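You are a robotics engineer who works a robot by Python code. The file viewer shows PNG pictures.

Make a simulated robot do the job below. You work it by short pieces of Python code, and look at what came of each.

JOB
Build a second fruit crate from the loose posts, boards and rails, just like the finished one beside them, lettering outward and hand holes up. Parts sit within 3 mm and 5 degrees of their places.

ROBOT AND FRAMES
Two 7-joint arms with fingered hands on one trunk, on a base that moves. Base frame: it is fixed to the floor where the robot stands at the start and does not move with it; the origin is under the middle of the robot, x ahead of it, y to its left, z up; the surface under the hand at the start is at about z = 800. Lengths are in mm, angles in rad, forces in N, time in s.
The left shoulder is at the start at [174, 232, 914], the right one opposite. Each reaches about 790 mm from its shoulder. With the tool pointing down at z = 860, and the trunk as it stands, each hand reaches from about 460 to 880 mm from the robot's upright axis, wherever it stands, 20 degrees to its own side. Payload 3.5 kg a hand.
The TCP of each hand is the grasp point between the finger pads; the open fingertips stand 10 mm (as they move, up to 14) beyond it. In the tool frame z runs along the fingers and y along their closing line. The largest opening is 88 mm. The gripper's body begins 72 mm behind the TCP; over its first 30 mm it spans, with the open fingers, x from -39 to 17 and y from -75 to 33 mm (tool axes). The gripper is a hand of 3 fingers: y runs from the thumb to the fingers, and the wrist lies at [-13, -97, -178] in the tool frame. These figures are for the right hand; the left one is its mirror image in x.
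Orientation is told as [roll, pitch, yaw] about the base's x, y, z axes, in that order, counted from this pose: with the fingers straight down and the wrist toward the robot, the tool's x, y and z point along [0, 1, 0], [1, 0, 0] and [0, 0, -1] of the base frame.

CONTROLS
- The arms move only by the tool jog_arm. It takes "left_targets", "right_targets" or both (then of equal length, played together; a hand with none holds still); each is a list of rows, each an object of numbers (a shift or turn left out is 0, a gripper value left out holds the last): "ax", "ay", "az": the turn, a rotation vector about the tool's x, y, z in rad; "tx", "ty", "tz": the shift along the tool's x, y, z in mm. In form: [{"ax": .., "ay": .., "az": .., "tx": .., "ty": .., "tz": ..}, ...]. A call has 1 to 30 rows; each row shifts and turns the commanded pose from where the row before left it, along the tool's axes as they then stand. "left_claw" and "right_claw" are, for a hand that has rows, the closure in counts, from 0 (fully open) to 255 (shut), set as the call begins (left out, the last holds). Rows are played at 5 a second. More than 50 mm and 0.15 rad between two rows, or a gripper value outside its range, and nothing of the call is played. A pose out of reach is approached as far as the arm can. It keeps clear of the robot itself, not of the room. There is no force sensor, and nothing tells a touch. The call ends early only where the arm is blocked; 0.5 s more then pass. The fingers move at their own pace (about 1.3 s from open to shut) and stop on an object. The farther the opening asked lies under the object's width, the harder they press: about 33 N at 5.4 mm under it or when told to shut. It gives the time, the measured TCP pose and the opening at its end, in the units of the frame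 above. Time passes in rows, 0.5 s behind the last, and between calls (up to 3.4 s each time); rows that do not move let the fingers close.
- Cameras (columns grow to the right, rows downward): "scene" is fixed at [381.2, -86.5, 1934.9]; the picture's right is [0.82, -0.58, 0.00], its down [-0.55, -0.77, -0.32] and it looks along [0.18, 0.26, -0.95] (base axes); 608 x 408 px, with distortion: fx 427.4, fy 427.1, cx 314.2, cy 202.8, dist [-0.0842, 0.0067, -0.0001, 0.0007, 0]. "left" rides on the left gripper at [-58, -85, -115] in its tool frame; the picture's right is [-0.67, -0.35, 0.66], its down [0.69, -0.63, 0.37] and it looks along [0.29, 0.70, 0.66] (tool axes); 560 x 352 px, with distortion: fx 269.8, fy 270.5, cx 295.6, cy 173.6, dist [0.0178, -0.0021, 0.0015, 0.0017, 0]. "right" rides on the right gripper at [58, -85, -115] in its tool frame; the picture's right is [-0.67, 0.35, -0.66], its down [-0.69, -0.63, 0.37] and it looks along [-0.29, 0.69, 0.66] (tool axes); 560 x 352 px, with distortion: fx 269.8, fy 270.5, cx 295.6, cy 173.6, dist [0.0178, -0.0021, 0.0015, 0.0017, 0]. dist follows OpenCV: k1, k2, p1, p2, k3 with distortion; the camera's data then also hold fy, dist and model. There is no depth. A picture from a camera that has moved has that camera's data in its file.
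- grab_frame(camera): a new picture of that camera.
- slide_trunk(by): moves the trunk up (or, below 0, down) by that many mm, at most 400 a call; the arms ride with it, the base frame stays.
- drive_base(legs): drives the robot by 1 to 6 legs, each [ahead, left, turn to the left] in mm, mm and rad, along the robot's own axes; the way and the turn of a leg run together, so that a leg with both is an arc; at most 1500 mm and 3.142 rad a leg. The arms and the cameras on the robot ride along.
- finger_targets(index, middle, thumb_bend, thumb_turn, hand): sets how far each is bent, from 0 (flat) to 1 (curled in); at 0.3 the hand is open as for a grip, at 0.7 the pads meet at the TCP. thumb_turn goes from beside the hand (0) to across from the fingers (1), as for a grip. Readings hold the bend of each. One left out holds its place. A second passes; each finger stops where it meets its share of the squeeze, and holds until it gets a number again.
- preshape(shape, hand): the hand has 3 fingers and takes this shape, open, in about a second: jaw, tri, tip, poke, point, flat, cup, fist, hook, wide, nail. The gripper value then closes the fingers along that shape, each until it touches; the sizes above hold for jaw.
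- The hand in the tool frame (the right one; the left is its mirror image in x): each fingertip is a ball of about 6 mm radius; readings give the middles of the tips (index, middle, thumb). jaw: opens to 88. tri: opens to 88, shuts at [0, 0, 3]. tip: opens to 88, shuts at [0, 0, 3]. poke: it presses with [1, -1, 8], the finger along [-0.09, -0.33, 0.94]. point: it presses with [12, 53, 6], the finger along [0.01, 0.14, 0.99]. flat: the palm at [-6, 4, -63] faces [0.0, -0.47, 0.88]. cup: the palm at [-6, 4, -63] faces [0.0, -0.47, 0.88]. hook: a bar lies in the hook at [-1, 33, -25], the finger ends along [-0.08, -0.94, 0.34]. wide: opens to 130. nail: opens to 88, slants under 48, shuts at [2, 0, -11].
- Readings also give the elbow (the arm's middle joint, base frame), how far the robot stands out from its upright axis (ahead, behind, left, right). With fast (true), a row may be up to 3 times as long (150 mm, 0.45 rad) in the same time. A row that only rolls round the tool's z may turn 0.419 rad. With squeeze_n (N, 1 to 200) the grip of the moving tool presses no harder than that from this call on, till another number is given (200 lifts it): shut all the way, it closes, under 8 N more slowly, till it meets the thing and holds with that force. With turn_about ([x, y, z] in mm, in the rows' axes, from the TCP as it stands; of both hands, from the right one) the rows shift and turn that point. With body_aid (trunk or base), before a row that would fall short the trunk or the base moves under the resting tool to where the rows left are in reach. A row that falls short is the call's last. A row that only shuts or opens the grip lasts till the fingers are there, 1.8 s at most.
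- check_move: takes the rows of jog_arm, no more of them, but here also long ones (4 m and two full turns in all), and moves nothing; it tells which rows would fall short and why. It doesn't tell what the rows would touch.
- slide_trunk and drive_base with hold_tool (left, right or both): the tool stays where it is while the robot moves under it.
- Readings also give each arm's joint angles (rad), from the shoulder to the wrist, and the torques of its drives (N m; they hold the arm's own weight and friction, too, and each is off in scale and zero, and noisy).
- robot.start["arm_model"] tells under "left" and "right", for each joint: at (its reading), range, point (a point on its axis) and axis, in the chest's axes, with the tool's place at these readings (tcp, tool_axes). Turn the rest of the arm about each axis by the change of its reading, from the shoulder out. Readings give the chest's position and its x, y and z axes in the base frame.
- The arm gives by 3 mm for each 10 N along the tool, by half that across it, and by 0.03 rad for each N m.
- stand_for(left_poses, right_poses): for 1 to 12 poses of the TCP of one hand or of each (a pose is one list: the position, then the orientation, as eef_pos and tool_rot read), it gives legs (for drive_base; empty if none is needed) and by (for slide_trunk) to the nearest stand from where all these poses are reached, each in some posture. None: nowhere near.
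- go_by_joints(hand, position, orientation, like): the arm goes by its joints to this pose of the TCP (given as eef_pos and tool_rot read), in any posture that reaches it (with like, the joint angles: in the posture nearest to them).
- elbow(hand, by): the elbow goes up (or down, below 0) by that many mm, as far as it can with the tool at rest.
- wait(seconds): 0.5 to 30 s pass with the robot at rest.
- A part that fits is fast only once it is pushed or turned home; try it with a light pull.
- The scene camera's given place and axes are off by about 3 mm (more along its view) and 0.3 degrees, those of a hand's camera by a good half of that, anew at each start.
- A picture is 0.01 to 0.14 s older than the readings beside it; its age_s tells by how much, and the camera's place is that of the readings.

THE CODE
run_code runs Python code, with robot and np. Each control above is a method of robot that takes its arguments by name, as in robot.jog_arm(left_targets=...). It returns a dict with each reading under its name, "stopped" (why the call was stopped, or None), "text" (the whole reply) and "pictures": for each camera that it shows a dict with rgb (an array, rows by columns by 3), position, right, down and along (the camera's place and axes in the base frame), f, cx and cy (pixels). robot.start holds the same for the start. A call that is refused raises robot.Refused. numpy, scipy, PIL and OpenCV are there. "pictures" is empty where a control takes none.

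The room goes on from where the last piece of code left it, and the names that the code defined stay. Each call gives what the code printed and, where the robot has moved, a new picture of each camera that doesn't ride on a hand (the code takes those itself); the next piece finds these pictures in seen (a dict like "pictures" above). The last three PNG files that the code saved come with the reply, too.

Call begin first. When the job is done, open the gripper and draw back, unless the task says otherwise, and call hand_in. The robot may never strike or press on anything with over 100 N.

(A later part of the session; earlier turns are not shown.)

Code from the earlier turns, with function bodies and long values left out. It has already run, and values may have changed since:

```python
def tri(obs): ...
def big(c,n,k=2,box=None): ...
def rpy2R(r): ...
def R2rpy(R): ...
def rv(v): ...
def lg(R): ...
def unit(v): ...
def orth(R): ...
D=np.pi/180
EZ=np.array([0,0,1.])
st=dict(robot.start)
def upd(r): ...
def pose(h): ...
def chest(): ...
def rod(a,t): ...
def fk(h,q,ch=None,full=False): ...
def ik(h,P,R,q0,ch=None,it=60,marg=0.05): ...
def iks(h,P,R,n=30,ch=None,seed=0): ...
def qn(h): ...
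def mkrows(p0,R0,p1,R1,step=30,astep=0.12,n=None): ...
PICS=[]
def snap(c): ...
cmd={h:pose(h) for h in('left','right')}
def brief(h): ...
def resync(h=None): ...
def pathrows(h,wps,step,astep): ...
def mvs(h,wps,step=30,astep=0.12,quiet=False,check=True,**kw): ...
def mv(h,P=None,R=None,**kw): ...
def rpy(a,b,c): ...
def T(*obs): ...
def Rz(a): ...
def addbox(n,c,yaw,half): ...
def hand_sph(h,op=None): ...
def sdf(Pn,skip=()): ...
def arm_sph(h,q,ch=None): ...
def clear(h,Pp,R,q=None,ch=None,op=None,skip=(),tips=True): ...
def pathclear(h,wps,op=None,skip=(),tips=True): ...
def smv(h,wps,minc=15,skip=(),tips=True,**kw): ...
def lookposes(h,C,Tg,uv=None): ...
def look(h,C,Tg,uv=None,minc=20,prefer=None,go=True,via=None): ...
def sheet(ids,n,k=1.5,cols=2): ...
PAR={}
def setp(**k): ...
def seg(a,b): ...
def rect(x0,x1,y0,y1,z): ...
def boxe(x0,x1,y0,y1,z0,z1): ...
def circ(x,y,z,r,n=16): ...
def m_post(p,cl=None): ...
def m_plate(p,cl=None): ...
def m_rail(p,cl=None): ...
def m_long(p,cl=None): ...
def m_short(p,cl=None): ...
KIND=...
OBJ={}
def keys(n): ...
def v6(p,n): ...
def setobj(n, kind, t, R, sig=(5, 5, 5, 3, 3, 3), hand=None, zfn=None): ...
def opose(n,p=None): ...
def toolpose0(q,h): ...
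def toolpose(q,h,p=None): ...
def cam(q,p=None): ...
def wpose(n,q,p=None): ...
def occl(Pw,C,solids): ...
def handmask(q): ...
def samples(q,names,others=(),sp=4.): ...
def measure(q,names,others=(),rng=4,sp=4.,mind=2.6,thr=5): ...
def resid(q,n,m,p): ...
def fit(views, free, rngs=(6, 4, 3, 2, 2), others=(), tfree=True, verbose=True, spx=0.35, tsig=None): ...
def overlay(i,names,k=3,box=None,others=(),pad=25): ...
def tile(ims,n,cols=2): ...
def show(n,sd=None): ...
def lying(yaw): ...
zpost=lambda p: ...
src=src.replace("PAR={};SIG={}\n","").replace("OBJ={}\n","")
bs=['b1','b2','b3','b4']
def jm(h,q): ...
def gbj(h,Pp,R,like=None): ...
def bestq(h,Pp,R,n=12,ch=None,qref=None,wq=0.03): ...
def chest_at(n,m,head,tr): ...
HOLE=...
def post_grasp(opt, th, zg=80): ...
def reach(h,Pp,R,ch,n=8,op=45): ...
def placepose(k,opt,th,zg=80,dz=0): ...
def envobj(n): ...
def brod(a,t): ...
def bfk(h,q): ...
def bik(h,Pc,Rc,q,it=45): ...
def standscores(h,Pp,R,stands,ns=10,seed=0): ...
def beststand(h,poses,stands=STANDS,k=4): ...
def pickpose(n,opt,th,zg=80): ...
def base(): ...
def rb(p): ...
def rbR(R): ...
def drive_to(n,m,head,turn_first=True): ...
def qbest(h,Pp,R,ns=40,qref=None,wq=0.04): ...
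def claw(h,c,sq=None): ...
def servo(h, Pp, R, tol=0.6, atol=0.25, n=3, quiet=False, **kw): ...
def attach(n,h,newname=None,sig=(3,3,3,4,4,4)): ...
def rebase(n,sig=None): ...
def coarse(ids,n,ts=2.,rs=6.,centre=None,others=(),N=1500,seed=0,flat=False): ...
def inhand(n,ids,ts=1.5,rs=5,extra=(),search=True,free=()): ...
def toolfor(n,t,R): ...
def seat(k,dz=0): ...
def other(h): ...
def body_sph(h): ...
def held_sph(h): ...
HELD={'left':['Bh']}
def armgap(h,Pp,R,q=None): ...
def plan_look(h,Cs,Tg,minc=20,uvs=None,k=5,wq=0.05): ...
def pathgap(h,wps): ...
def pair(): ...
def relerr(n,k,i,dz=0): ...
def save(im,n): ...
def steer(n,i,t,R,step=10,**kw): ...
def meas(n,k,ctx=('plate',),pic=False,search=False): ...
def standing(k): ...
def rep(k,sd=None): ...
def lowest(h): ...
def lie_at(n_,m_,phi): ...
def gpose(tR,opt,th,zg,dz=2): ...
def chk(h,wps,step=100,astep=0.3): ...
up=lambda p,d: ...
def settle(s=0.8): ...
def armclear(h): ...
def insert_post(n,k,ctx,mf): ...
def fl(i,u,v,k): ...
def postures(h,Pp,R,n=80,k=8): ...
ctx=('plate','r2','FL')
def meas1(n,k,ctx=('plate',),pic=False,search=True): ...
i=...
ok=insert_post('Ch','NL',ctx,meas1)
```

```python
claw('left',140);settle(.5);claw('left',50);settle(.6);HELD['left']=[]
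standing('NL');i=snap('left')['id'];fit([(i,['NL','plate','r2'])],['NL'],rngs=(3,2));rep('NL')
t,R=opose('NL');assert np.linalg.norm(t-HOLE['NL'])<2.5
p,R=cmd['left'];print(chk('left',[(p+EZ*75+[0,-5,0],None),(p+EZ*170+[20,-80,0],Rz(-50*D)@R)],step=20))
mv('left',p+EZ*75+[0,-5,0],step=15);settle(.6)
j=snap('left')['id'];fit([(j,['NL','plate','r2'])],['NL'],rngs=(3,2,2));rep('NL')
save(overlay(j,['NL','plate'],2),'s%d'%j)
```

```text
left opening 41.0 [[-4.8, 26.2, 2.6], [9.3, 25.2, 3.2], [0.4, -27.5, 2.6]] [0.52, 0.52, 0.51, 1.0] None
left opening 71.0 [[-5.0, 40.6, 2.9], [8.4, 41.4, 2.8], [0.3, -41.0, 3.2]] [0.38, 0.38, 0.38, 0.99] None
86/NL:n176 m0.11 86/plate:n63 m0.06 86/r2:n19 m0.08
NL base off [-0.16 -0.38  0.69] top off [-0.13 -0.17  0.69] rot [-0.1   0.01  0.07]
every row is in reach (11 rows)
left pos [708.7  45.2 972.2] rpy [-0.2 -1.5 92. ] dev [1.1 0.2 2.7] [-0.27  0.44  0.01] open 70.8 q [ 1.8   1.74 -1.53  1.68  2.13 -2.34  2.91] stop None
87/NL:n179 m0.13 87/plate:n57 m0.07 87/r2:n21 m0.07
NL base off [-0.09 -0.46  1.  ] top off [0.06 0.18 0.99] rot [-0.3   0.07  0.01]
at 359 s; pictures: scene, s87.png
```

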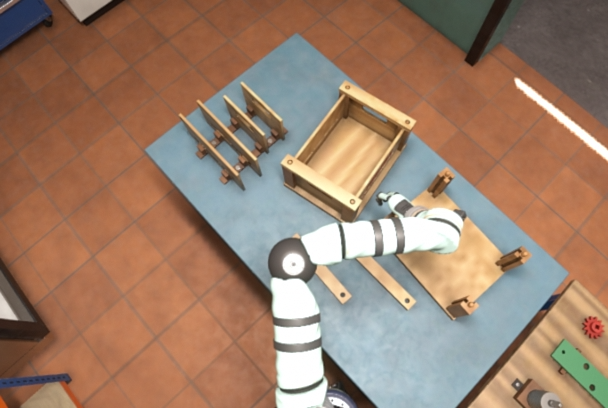

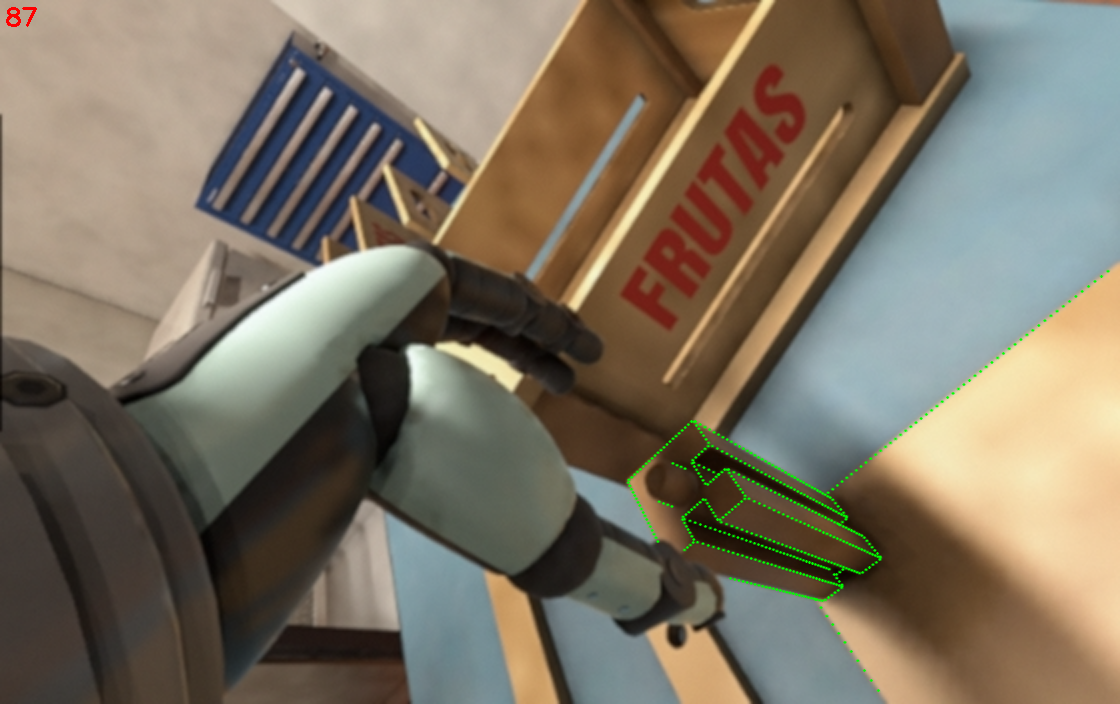

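```python
p,R=cmd['left'];smv('left',[(p+EZ*90+[20,-80,0],Rz(-50*D)@R),(rb([520,300,1130]),rbR(rpy(0,10,0)))],minc=5)
def m_board(p,l,h):
    t=p['Bt']/2;a=l/2;cy=p['Bcy'];cz=p['Bcz'];pr=[(-a+cy,0),(a-cy,0),(a,cz),(a,h),(-a,h),(-a,cz)];E=[]
    for i,(y,z) in enumerate(pr):
        y2,z2=pr[(i+1)%6];E+=[seg((-t,y,z),(-t,y2,z2)),seg((t,y,z),(t,y2,z2)),seg((-t,y,z),(t,y,z))]
    return np.array(E),np.array([(-t,t,-a,a,cz,h),(-t,t,-a+cy,a-cy,0,h)])
KIND['long']=(lambda p,cl=None:m_board(p,p['Ll'],p['Lh']),'Bt Ll Lh Bcy Bcz'.split());KIND['short']=(lambda p,cl=None:m_board(p,p['Sl'],p['Lh']),'Bt Sl Lh Bcy Bcz'.split())
setp(Bt=(7.5,1),Lh=(119,2),Ll=(247,3),Sl=(167,3),Bcy=(4,2),Bcz=(8,2))
for n in bs:
    t,R=opose(n);setobj(n,OBJ[n]['kind'],[t[0],t[1],808.5],Rz(8.1*D),(3,3,0,0,1.5,1),zfn=lambda p:p['zr'])
setp(zr=(808.5,2))
src2=src.replace("+['zt']+","+['zt','zr']+");exec(src2[src2.index('def fit('):src2.index('def overlay(')])
VB=[(i,bs) for i in(23,3,5,8,16,18,24,25,26,71,72,73)]
sd=fit(VB,bs+['Bt','Lh','Ll','Sl','Bcy','Bcz','zr'],rngs=(5,4,3,2,2))
print({k:(round(PAR[k],2),round(float(sd[k]),2)) for k in ['Bt','Lh','Ll','Sl','Bcy','Bcz','zr']})
for n in bs:show(n,sd)
tile([overlay(i,bs,3,'auto') for i in(16,25,72,24)],'sb')
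```

```text
left pos [ 704.4 -209.4 1131.2] rpy [ -0.1  10.3 -11.1] dev [ 0.2 -0.2  1.2] [-0.01  0.26  0.12] open 70.8 q [ 2.09  1.53 -1.2   1.7   2.39 -2.01  1.36] stop None
23/b1:n65 m0.18 23/b2:n65 m0.13 23/b3:n48 m0.07 23/b4:n32 m0.10 3/b1:n45 m0.15 3/b2:n45 m0.08 3/b3:n19 m0.11 3/b4:n16 m0.10 5/b1:n78 m0.15 5/b2:n34 m0.05 8/b1:n97 m0.08 8/b2:n69 m0.25 8/b3:n1 m0.81 16/b1:n203 m0.18 16/b2:n76 m0.08 16/b3:n16 m0.26 16/b4:n7 m0.11 18/b1:n191 m0.12 18/b2:n87 m0.15 18/b3:n3 m0.11 24/b1:n129 m0.12 24/b2:n132 m0.06 24/b3:n96 m0.10 24/b4:n83 m0.19 25/b1:n108 m0.26 25/b2:n74 m0.07 25/b3:n46 m0.19 25/b4:n44 m0.17 26/b1:n104 m0.24 26/b2:n73 m0.08 26/b3:n47 m0.17 26/b4:n44 m0.21 71/b1:n89 m0.07 71/b2:n115 m0.05 71/b3:n97 m0.07 71/b4:n103 m0.14 72/b1:n5 m0.70 72/b2:n24 m0.37 72/b3:n44 m0.21 72/b4:n112 m1.19 73/b1:n17 m0.21 73/b2:n38 m0.09 73/b3:n79 m0.08 73/b4:n137 m0.11
{'Bt': (7.44, 0.05), 'Lh': (124.81, 0.17), 'Ll': (246.08, 0.32), 'Sl': (166.99, 0.29), 'Bcy': (3.11, 0.19), 'Bcz': (11.41, 0.18), 'zr': (801.97, 0.27)}
b1 t [444.95 486.99 801.97] x [0.99, 0.139, -0.009] z [0.009, -0.0, 1.0] yaw 7.98 d [ 0.4   1.65  0.    0.    0.52 -0.12] sd [0.13 0.23 0.   0.   0.05 0.04]
b2 t [506.66 496.03 801.97] x [0.99, 0.14, -0.003] z [0.003, -0.0, 1.0] yaw 8.06 d [-0.49  0.43  0.    0.    0.18 -0.05] sd [0.14 0.23 0.   0.   0.06 0.05]
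b3 t [568.19 505.   801.97] x [0.99, 0.139, -0.0] z [0.0, -0.0, 1.0] yaw 7.98 d [ 0.    0.33  0.    0.    0.02 -0.12] sd [0.23 0.23 0.   0.   0.1  0.08]
b4 t [628.76 513.41 801.97] x [0.99, 0.141, -0.006] z [0.006, 0.0, 1.0] yaw 8.13 d [ 0.03 -3.8   0.    0.    0.36  0.03] sd [0.18 0.23 0.   0.   0.08 0.08]
at 363 s; pictures: scene, sb.png
```

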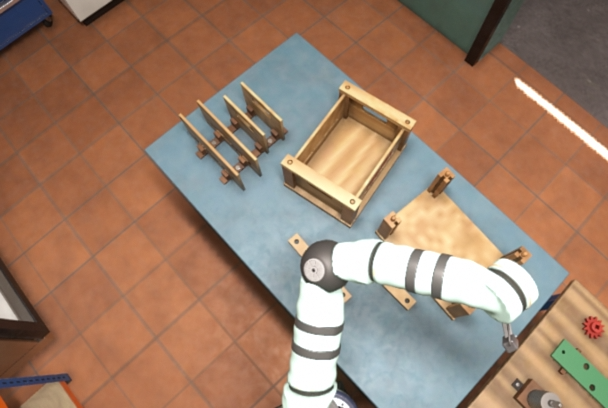

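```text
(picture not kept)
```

```python
setp(zr=808,Lh=118.8,Bcy=5,Bcz=6)
for n in bs: envobj(n)
SIDE={'far':('FR','FL',0),'near':('NR','NL',180),'right':('NR','FR',-90),'left':('NL','FL',90)}
def bseat(s,dz=0,flip=False):
    a,b,y=SIDE[s];return (HOLE[a]+HOLE[b])/2+EZ*dz,opose('plate')[1]@Rz((y+180*flip)*D)
def bgrasp(tR,sg,zg=103):
    t,R=tR;y=sg*R[:,0];z=-R[:,2];return t+R[:,2]*zg,np.c_[np.cross(y,z),y,z]
S5=[(n-abs(hd)*0.9,m,hd,120) for n in(140,20) for m in range(-550,751,100) for hd in(-25,0,25)]
for h in('left','right'):
    for s,sg in(('far',1),('near',1),('near',-1),('right',1),('right',-1),('left',1),('left',-1)):
        print(h,s,sg,beststand(h,[bgrasp(bseat(s,0),sg),bgrasp(bseat(s,150),sg)],S5,4))
    for n,sg in(('b1',1),('b1',-1),('b4',1)):
        pp=bgrasp(opose(n),sg);print(h,n,sg,beststand(h,[pp,up(pp,170)],S5,4))
```

```text
left far 1 [(0.88, (117.5, -450, -25)), (0.69, (117.5, -550, -25)), (0.69, (117.5, -150, -25)), (0.61, (117.5, -250, -25))]
left near 1 [(0.11, (117.5, -350, -25)), (0.07, (117.5, -250, -25)), (0.05, (117.5, -550, -25)), (0.0, (117.5, -150, -25))]
left near -1 [(0.86, (-2.5, -150, -25)), (0.81, (-2.5, -550, -25)), (0.77, (117.5, -350, 25)), (0.7, (-2.5, -250, -25))]
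left right 1 [(0.73, (117.5, -450, -25)), (0.7, (117.5, -550, -25)), (0.7, (117.5, -350, -25)), (0.37, (117.5, -250, -25))]
left right -1 [(0.54, (140.0, -550, 0)), (0.47, (117.5, -550, -25)), (0.38, (117.5, -450, -25)), (0.28, (140.0, -450, 0))]
left left 1 [(0.57, (117.5, -350, -25)), (0.52, (117.5, -250, -25)), (0.52, (117.5, -550, -25)), (0.5, (140.0, -350, 0))]
left left -1 [(0.68, (117.5, -50, -25)), (0.63, (117.5, -250, -25)), (0.61, (117.5, -150, -25)), (0.43, (117.5, 50, -25))]
left b1 1 [(0.91, (-2.5, -50, 25)), (0.87, (-2.5, 50, 25)), (0.72, (117.5, -150, 25)), (0.72, (-2.5, 250, 25))]
left b1 -1 [(0.76, (117.5, 550, -25)), (0.66, (117.5, 650, -25)), (0.63, (140.0, 450, 0)), (0.6, (140.0, 350, 0))]
left b4 1 [(0.81, (117.5, 150, 25)), (0.78, (20.0, 50, 0)), (0.76, (117.5, 50, 25)), (0.75, (140.0, -150, 0))]
right far 1 [(0.72, (117.5, 150, 25)), (0.7, (117.5, 50, 25)), (0.69, (117.5, -250, 25)), (0.68, (117.5, -150, 25))]
right near 1 [(0.2, (117.5, -150, 25)), (0.16, (117.5, -250, 25)), (0.14, (117.5, 50, 25)), (0.13, (117.5, 150, 25))]
right near -1 [(0.82, (-2.5, 150, 25)), (0.74, (-2.5, 250, 25)), (0.72, (20.0, 50, 0)), (0.71, (117.5, -450, 25))]
right right 1 [(0.55, (140.0, 50, 0)), (0.52, (117.5, 150, 25)), (0.49, (117.5, -150, 25)), (0.49, (117.5, -50, 25))]
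right right -1 [(0.67, (117.5, -50, 25)), (0.45, (140.0, -250, 0)), (0.42, (140.0, -150, 0)), (0.4, (117.5, -350, 25))]
right left 1 [(0.73, (117.5, -50, 25)), (0.68, (117.5, 150, 25)), (0.54, (117.5, -150, 25)), (0.5, (117.5, 50, 25))]
right left -1 [(0.53, (117.5, 150, 25)), (0.52, (117.5, 50, 25)), (0.49, (117.5, 350, 25)), (0.45, (117.5, 250, 25))]
right b1 1 [(0.7, (20.0, 350, 0)), (0.7, (-2.5, 750, -25)), (0.67, (-2.5, 150, 25)), (0.65, (-2.5, 450, -25))]
right b1 -1 [(0.68, (117.5, 250, 25)), (0.62, (140.0, 450, 0)), (0.61, (117.5, 350, 25)), (0.6, (140.0, 350, 0))]
right b4 1 [(0.85, (20.0, 750, 0)), (0.83, (20.0, 550, 0)), (0.82, (117.5, 750, -25)), (0.76, (117.5, 550, -25))]
at 363 s; pictures: none, as the robot has not moved
```

```python
print(lowest('left'),lowest('right'))
drive_to(40,-418,-19);drive_to(30,80,0)
pp=bgrasp(opose('b2'),1,100)
wps=[up(pp,170),up(pp,70)];print(chk('left',wps+[pp,up(pp,190)],step=40),pathclear('left',wps+[pp],op=34,skip=('b2',)))
smv('left',wps,claw=160,step=35);settle(1);print(st['left_fingertips'])
a=snap('left');
for n in bs: rebase(n)
sd=fit([(a['id'],bs),(24,bs),(71,bs)],bs,rngs=(4,3,2));show('b2',sd);print(v6(PAR,'T%dl'%a['id']))
save(overlay(a['id'],bs,3),'l%d'%a['id'])
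```

```text
1114 1122
base n,m,head 41.1 -419.4 -19.3 chest [148.5, -418.5, 1062.3] out [583.0, 258.0, 541.0, 527.0]
base n,m,head 29.7 72.2 -0.1 chest [67.9, 83.8, 1063.5] out [583.0, 240.0, 541.0, 527.0]
every row is in reach (12 rows) (np.float64(16.1), 'b3', 7)
left pos [507.6 496.  977.5] rpy [-0.2  0.3  8.1] dev [ 0.6 -0.  -0.5] [-0.27  0.07  0.08] open 32.1 q [ 1.61  1.74 -1.19  2.    1.79 -1.27  1.11] stop None
[[-5.5, 23.6, 2.8], [8.8, 22.1, 3.0], [-0.3, -22.9, 3.5]]
88/b1:n79 m0.59 88/b2:n198 m0.07 88/b3:n68 m0.07 88/b4:n57 m0.09 24/b1:n125 m0.19 24/b2:n129 m0.14 24/b3:n94 m0.14 24/b4:n76 m0.15 71/b1:n89 m0.03 71/b2:n116 m0.07 71/b3:n97 m0.03 71/b4:n102 m0.06
b2 t [506.19 496.28 808.  ] x [0.99, 0.14, -0.018] z [0.018, -0.0, 1.0] yaw 8.04 d [-0.47  0.25  0.    0.    0.87 -0.01] sd [0.31 0.3  0.   0.   0.09 0.06]
[-0.26  0.15 -0.06 -0.02 -0.   -0.03]
at 373 s; pictures: scene, l88.png
```

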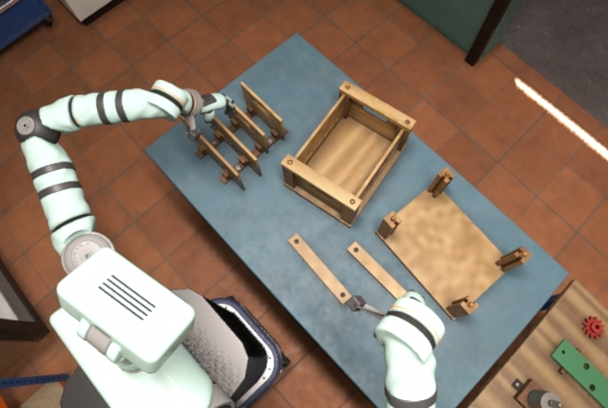

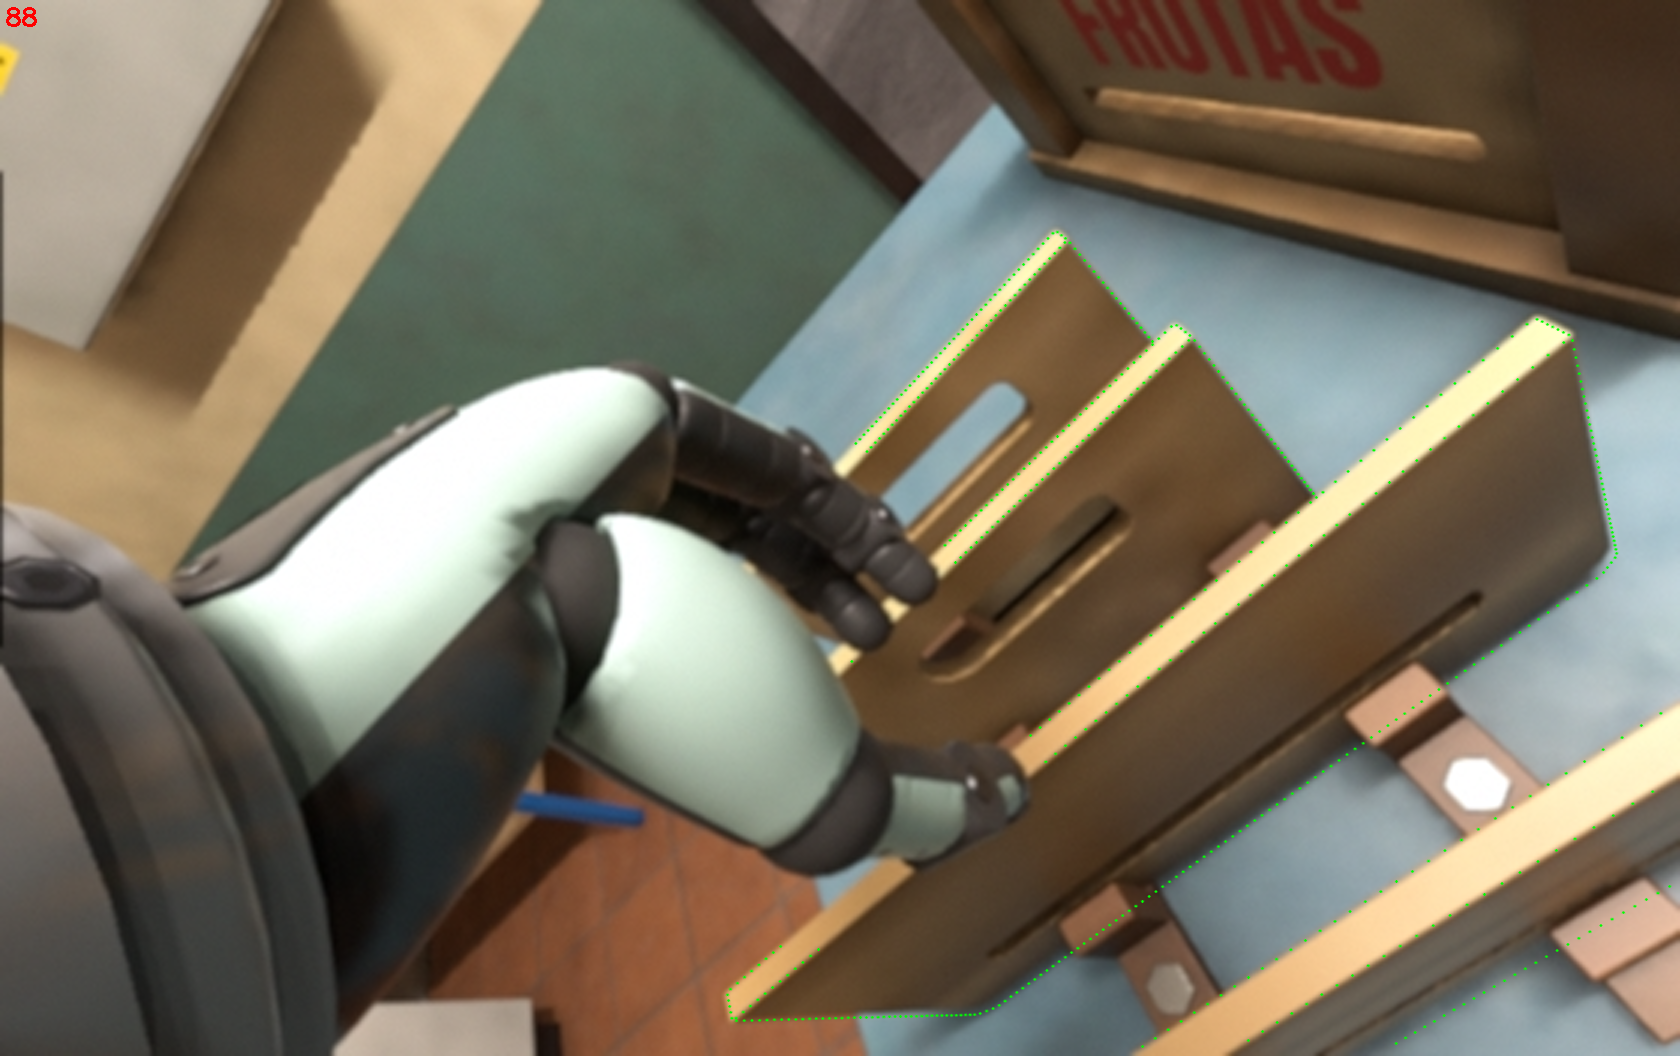

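```python
t,R=opose('b2');pp=(t+R[:,2]*101,bgrasp((t,Rz(np.arctan2(R[1,0],R[0,0]))),1)[1])
mv('left',*up(pp,36),step=20);settle(.5);servo('left',*up(pp,36),tol=0.8)
mv('left',cmd['left'][0]-EZ*36,step=10);settle(.5);print(pose('left')[0]-pp[0])
claw('left',255,14);settle(.8);print(st['left_opening'],st['left_fingertips'])
attach('b2','left');HELD['left']=['b2h'];show('b2h')
mv('left',cmd['left'][0]+EZ*45,step=8);settle(.5)
a=snap('left');inhand('b2h',[a['id']],rs=2,ts=1);print(st['left_opening'],st['left_fingertips'])
save(overlay(a['id'],['b2h'],3),'l%d'%a['id'])
```

```text
left pos [507.4 495.5 941.9] rpy [-0.3  0.3  8.1] dev [-0.6 -0.8 -3.1] [-0.33  0.3   0.09] open 33.2 q [ 1.54  1.73 -1.21  2.02  1.68 -1.18  1.14] stop None
servo err [-0.  -0.7  1.6] [ 0.34  0.05 -0.02]
left pos [507.7 495.4 910.9] rpy [0.3 0.  8. ] dev [-1.3 -0.7  0.6] [0.14 0.25 0.03] open 33.2 q [ 1.47  1.7  -1.23  2.04  1.55 -1.11  1.18] stop None
[-0.34 -0.98  2.22]
left opening 3.6 [[-5.0, 5.8, 4.0], [9.6, 7.3, 3.0], [0.0, -8.7, 2.2]] [0.7, 0.7, 0.67, 1.0] None
3.6 [[-5.9, 5.8, 2.5], [10.1, 7.1, 3.4], [0.0, -8.7, 2.2]]
b2h t [  0.05  -1.33 102.9 ] x [0.0, 1.0, 0.018] z [0.003, 0.018, -1.0] yaw 89.98 d [0. 0. 0. 0. 0. 0.] 
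left pos [509.8 496.  955.5] rpy [0.3 0.  8. ] dev [ 0.8 -0.1  0.2] [0.14 0.25 0.03] open 3.6 q [ 1.55  1.72 -1.18  2.01  1.7  -1.22  1.14] stop None
89/b2h:n256 m0.17
b2h t [ -1.11  -1.58 101.93] x [-0.026, 1.0, -0.001] z [0.028, 0.0, -1.0] yaw 91.48 d [ 0.72 -0.54 -1.17 -0.23 -0.42  0.33] sd [0.07 0.08 0.16 0.07 0.09 0.06]
3.6 [[-5.9, 5.8, 2.5], [10.1, 7.1, 3.4], [0.0, -8.7, 2.2]]
at 384 s; pictures: scene, l89.png
```

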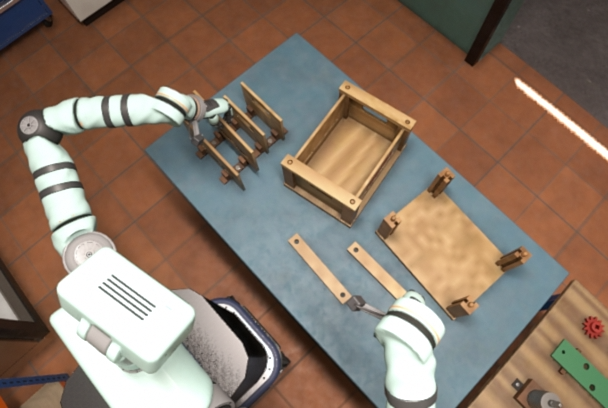

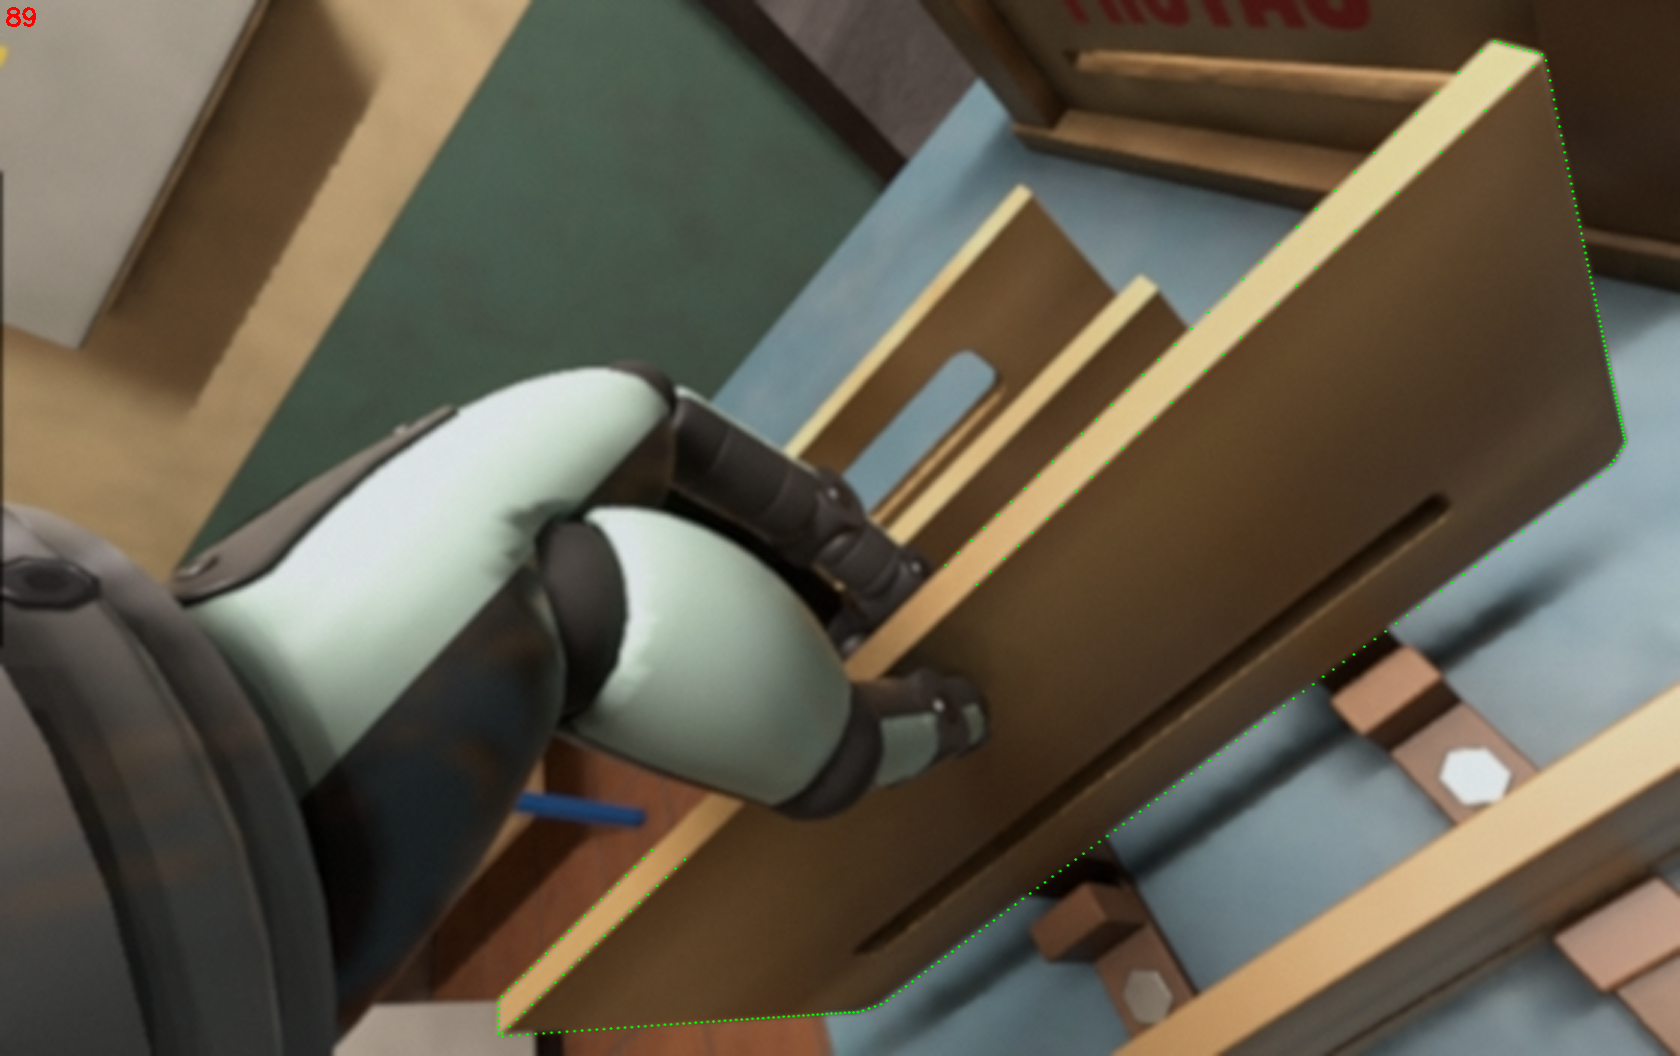

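```python
smv('left',[(cmd['left'][0]+EZ*170,None)],step=25,minc=5,skip=('b2',));print(lowest('left'),lowest('right'))
drive_to(40,-280,0);drive_to(115,-280,-25)
a=snap('left');inhand('b2h',[a['id']],rs=2,ts=1);print(st['left_opening'],st['left_fingertips'],pose('left')[0])
pl=toolfor('b2h',*bseat('far',170));wps=[(pl[0]+[-80,0,30],pl[1]),pl]
print(chk('left',wps+[up(pl,-172)],step=40),pathclear('left',wps+[up(pl,-172)],op=10))
```

```text
left pos [ 508.3  496.2 1125.7] rpy [0.2 0.1 8.1] dev [-0.7  0.1  0.4] [0.02 0.29 0.08] open 3.7 q [ 1.9   1.63 -1.06  1.73  2.15 -1.76  1.14] stop None
1009 1123
base n,m,head 39.5 -282.6 -0.0 chest [128.2, -267.2, 1065.5] out [584.0, 242.0, 561.0, 527.0]
base n,m,head 111.3 -282.5 -24.7 chest [199.1, -275.1, 1065.0] out [584.0, 259.0, 561.0, 527.0]
90/b2h:n221 m0.10
b2h t [ -0.53  -9.08 101.7 ] x [0.037, 0.996, 0.077] z [0.035, 0.076, -0.997] yaw 87.85 d [ 1.57 -0.5  -0.15  0.17  0.48 -0.52] sd [0.14 0.13 0.23 0.1  0.11 0.08]
3.2 [[-3.5, 5.5, 3.3], [9.4, 6.5, 2.5], [0.1, -7.8, 2.3]] [ 772.2  -84.  1126.1]
every row is in reach (10 rows) (np.float64(87.9), 'NL', 26)
at 393 s; pictures: scene
```

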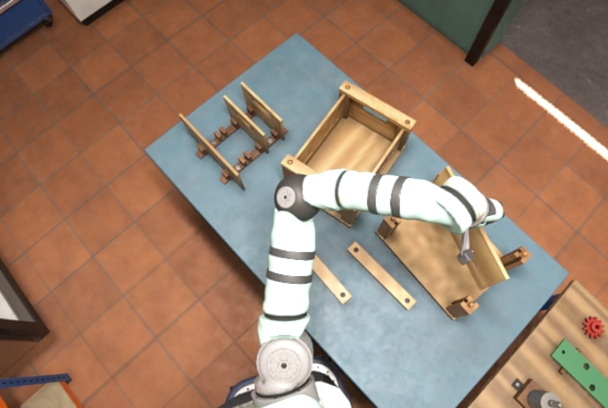

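```python
smv('left',wps,step=20,astep=0.06);settle(1)
POSTS=['NR','FR','FL','NL'];ctx=['plate']+POSTS
def berr(n,s,i,flip=False):
    t,R=wpose(n,PICS[i]);t0,R0=bseat(s,0,flip);l=PAR['Ll' if OBJ[n]['kind']=='long' else 'Sl']/2
    e=np.array([R0.T@(t+R@np.array([0,y,0])-t0-R0@np.array([0,y,0])) for y in(-l,l)])
    print('corners (across, along, up)',e[0].round(2),e[1].round(2),'rot',np.degrees(lg(R0.T@R)).round(2));return e
a=snap('left');inhand('b2h',[a['id']],rs=2,ts=1,extra=ctx);berr('b2h','far',a['id'])
save(overlay(a['id'],['b2h']+ctx,3),'l%d'%a['id'])
c0=bseat('far',130)[0]
LK=plan_look('right',[[820,-400,1000],[780,-380,1000],[740,-380,1010],[860,-400,1020],[700,-330,1030]],c0)
```

```text
left pos [ 900.8  -80.1 1089.2] rpy [ 2.1 -4.4  1.4] dev [-1.2  1.8 -0.7] [ 0.06 -0.07  0.22] open 2.8 q [ 1.84  1.33 -1.12  1.32  1.75 -1.67  1.22] stop None
91/b2h:n247 m0.13 91/plate:n52 m0.09 91/FR:n46 m0.26 91/FL:n56 m0.18
b2h t [ -3.77  -6.57 102.11] x [-0.031, 0.998, 0.046] z [0.061, 0.047, -0.997] yaw 91.79 d [-0.02  0.02  0.3   0.09  0.15 -0.07] sd [0.07 0.1  0.15 0.08 0.1  0.07]
corners (across, along, up) [ -6.2   -2.43 171.92] [ 10.49  -3.07 165.92] rot [-1.46 -1.81 -3.87]
0.36 [ 748. -185. 1056.] [-170.   45.   58.] [ 1.8   0.37 -1.5   1.51  2.23  0.57  2.33] [ 700. -330. 1030.] (280, 70) (np.float64(22.9), 'NR') 106
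0.36 [ 748. -185. 1056.] [-170.   45.   58.] [ 1.8   0.37 -1.5   1.51  2.23  0.57  2.33] [ 700. -330. 1030.] (280, 70) (np.float64(22.9), 'NR') 106
0.33 [ 829. -282.  960.] [-14. -16.  58.] [ 1.97  0.32 -1.48  0.89  2.12 -0.64 -0.3 ] [ 700. -330. 1030.] (280, 70) (np.float64(41.4), 'FR') 47
0.32 [ 768. -197. 1070.] [-144.   41.   70.] [ 1.88  0.37 -1.5   1.51  2.51  0.67  2.42] [ 700. -330. 1030.] (280, 70) (np.float64(45.1), 'NR') 89
0.32 [ 840. -282.  986.] [-33. -13.  68.] [ 1.79  0.26 -1.01  0.99  1.45 -0.88 -0.26] [ 700. -330. 1030.] (280, 70) (np.float64(51.5), 'FR') 39
at 397 s; pictures: scene, l91.png
```

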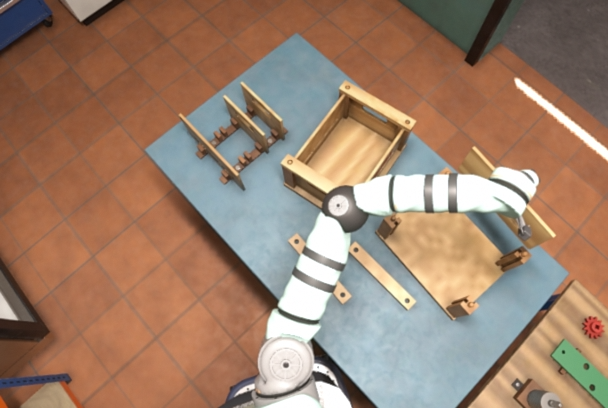

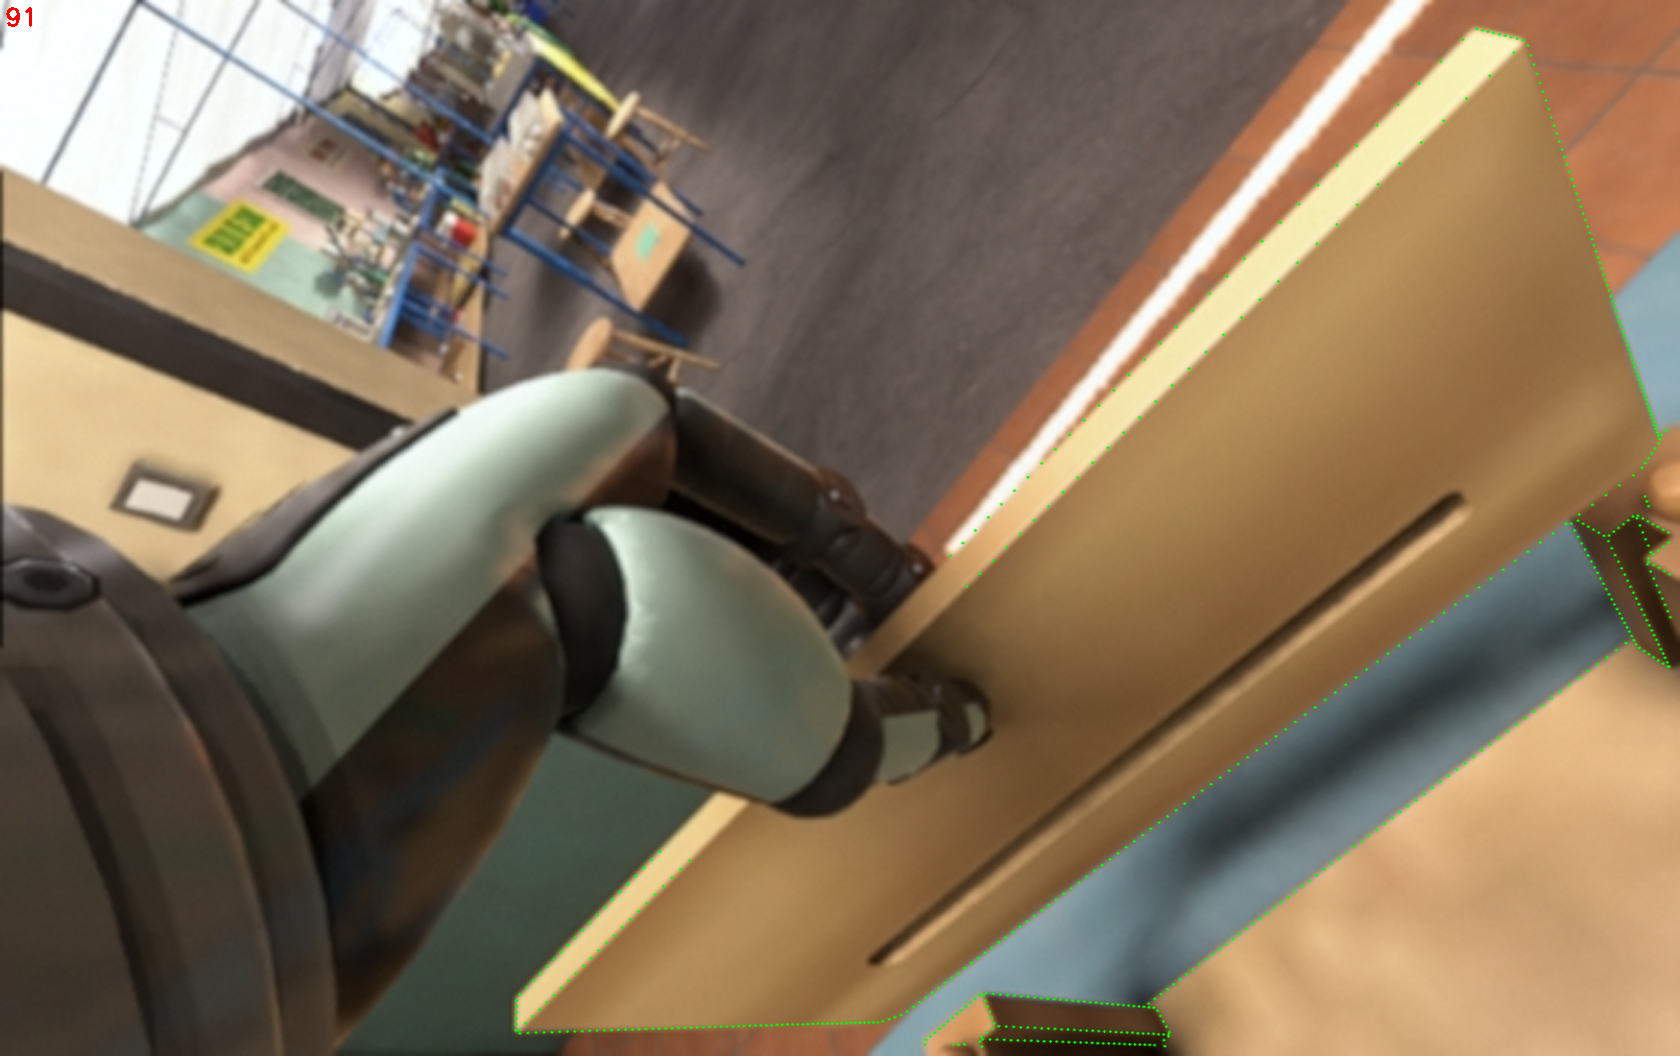

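```python
def track(n,s,flip=False,ctx_=None,pic=False,ids=None,search=True):
    h=OBJ[n]['hand'];c=ctx if ctx_ is None else ctx_
    if ids is None: ids=[snap(h)['id']]
    rebase(n,(2,2,2,2,2,2))
    if search: coarse(ids,n,0.5,1.5,N=700)
    fit([(i,[n]+c) for i in ids],[n],rngs=(3,2,2),verbose=False)
    m=measure(PICS[ids[0]],[n],c,2)[n];r=np.median(np.abs(resid(PICS[ids[0]],n,m,PAR)))
    t,R=opose(n);print(ids,'t=%.1f'%st['t'],'n',len(m['ei']),'res %.2f'%r,'in hand',t.round(1),np.degrees(lg(R@REF[n].T)).round(2),st[h+'_opening'],end=' | ')
    e=berr(n,s,ids[0],flip)
    if pic: tile([overlay(i,[n]+c,3 if len(ids)==1 else 1.75) for i in ids],'s%d'%ids[0],len(ids))
    return ids[0],e
REF={'b2h':np.array([[0,1,0],[1,0,0],[0,0,-1.]])}
for k in range(6):
    settle(1);i,e=track('b2h','far');print(st['left_fingertips'])
```

```text
[92] t=397.8 n 61 res 0.88 in hand [-12.6  -5.  100.6] [ 2.15 -7.69 -1.18] 1.6 | corners (across, along, up) [  0.51 -11.05 182.09] [  6.1  -12.31 157.9 ] rot [-5.67 -2.28 -1.19]
[[-7.7, 5.8, 4.5], [10.2, 4.6, 3.0], [-4.2, -8.2, 1.8]]
[93] t=398.8 n 179 res 0.04 in hand [-12.6  -6.5 102. ] [ 3.31 -3.41 -5.3 ] 3.3 | corners (across, along, up) [  8.42 -11.38 171.99] [ -4.77 -11.83 165.21] rot [-1.55 -1.29  3.09]
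[[-2.6, 6.5, 3.3], [8.4, 5.9, 2.3], [-1.4, -8.4, 2.5]]
[94] t=399.8 n 221 res 0.11 in hand [ -4.1  -6.6 102.4] [ 2.76 -3.9  -2.57] 3.1 | corners (across, along, up) [  2.68  -3.03 172.72] [  1.38  -3.17 164.38] rot [-1.94 -1.78  0.33]
[[-2.6, 6.5, 3.3], [8.4, 5.9, 2.3], [0.0, -9.0, 1.5]]
[95] t=400.8 n 222 res 0.08 in hand [ -4.6  -6.1 103.4] [ 3.01 -3.71 -2.65] 3.1 | corners (across, along, up) [  3.41  -3.49 171.31] [  1.71  -3.62 163.8 ] rot [-1.74 -1.54  0.42]
[[-2.6, 6.5, 3.3], [8.4, 5.9, 2.3], [0.0, -9.0, 1.5]]
[96] t=401.8 n 232 res 0.30 in hand [ -5.3  -9.1 102.1] [ 4.2  -4.73 -0.54] 4.0 | corners (across, along, up) [ -3.88  -4.07 174.6 ] [  3.21  -4.44 163.1 ] rot [-2.68 -0.26 -1.64]
[[-2.6, 6.5, 3.3], [10.6, 6.0, 3.3], [0.6, -8.9, 2.0]]
[97] t=402.8 n 251 res 0.12 in hand [ -5.2  -9.  101.9] [ 3.93 -5.15  1.96] 3.3 | corners (across, along, up) [ -9.35  -3.65 175.25] [  8.58  -4.64 162.4 ] rot [-3.02 -0.52 -4.17]
[[-3.0, 5.4, 3.7], [10.6, 6.0, 3.3], [1.8, -8.9, 1.8]]
at 403 s; pictures: scene
```

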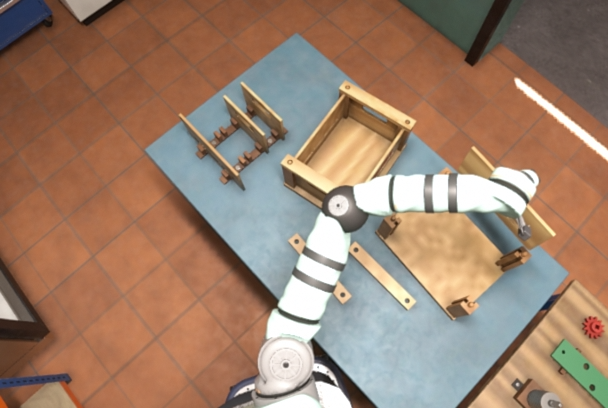

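```python
mv('left',cmd['left'][0]+[-80,0,0],quiet=True,squeeze_n=7,claw=255,step=20)
for k in range(5):
    settle(1);i,e=track('b2h','far');print(st['left_fingertips'],st['left_bend'])
```

```text
[98] t=405.1 n 248 res 0.15 in hand [ -6.5  -5.8 102.8] [ 2.13 -5.43  3.22] 3.4 | corners (across, along, up) [-87.78  -0.66 174.35] [-64.18  -2.18 160.57] rot [-3.32 -2.2  -5.44]
[[-6.1, 5.8, 2.6], [9.3, 7.1, 3.0], [0.7, -10.6, 3.5]] [0.7, 0.69, 0.68, 1.0]
[99] t=406.1 n 254 res 0.17 in hand [ -6.1  -5.8 102.9] [ 2.15 -5.14  2.53] 3.4 | corners (across, along, up) [-86.04  -0.37 173.81] [-65.61  -1.55 161.05] rot [-3.07 -2.22 -4.71]
[[-6.1, 5.8, 2.6], [9.3, 7.1, 3.0], [0.7, -10.6, 3.5]] [0.7, 0.69, 0.68, 1.0]
[100] t=407.1 n 250 res 0.17 in hand [ -6.3  -4.9 102.9] [ 1.73 -5.01  0.1 ] 3.4 | corners (across, along, up) [-79.87  -0.96 173.81] [-69.87  -1.49 160.99] rot [-3.04 -2.69 -2.26]
[[-6.1, 5.8, 2.6], [9.3, 7.1, 3.0], [-0.1, -10.3, 2.8]] [0.7, 0.7, 0.68, 1.0]
[101] t=408.1 n 240 res 0.15 in hand [ -6.1  -4.8 102.8] [ 1.64 -4.83 -0.86] 3.0 | corners (across, along, up) [-77.69  -0.78 173.66] [-71.86  -1.16 161.34] rot [-2.9  -2.8  -1.29]
[[-6.1, 5.8, 2.6], [9.3, 7.1, 3.0], [-0.1, -10.3, 2.8]] [0.7, 0.7, 0.68, 1.0]
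[102] t=409.1 n 240 res 0.14 in hand [ -6.1  -4.8 102.8] [ 1.63 -4.83 -0.86] 3.0 | corners (across, along, up) [-77.66  -0.76 173.65] [-71.83  -1.13 161.34] rot [-2.9  -2.81 -1.29]
[[-6.1, 5.8, 2.6], [9.3, 7.1, 3.0], [-0.1, -10.3, 2.8]] [0.7, 0.7, 0.68, 1.0]
at 409 s; pictures: scene
```

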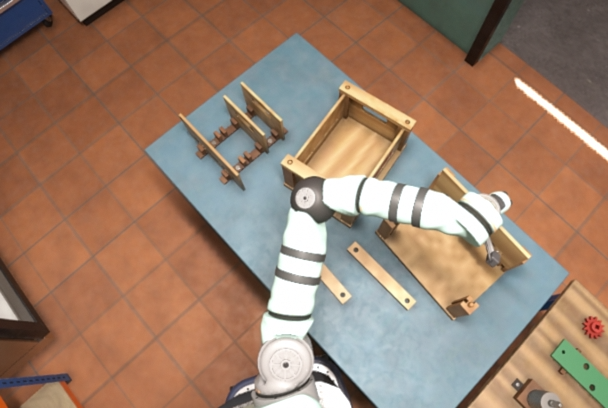

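```python
steer('b2h',i,*bseat('far',152),step=12);settle(.8)
i,e=track('b2h','far')
steer('b2h',i,*bseat('far',145),step=8);settle(.8)
i,e=track('b2h','far');settle(1)
i,e=track('b2h','far',pic=True);print(st['left_fingertips'])
```

```text
[103] t=411.7 n 223 res 0.06 in hand [ -8.   -8.  102.7] [ 3.92 -5.51 -1.8 ] 3.2 | corners (across, along, up) [ -1.24  -1.7  154.96] [ -5.46  -1.77 151.2 ] rot [-0.89  1.95  0.97]
[104] t=413.3 n 220 res 0.09 in hand [ -8.3  -8.7 102.6] [ 4.32 -5.82 -1.71] 3.2 | corners (across, along, up) [ -0.87  -0.67 145.51] [ -0.7   -0.67 144.9 ] rot [-0.14  0.59 -0.04]
[105] t=414.3 n 216 res 0.09 in hand [ -8.4  -8.7 102.7] [ 4.33 -5.82 -1.75] 3.2 | corners (across, along, up) [ -0.87  -0.77 145.59] [ -0.86  -0.77 144.98] rot [-0.14  0.59 -0.  ]
[[-5.6, 6.6, 3.1], [9.1, 7.0, 2.6], [0.0, -9.3, 1.8]]
at 414 s; pictures: scene, s105.png
```

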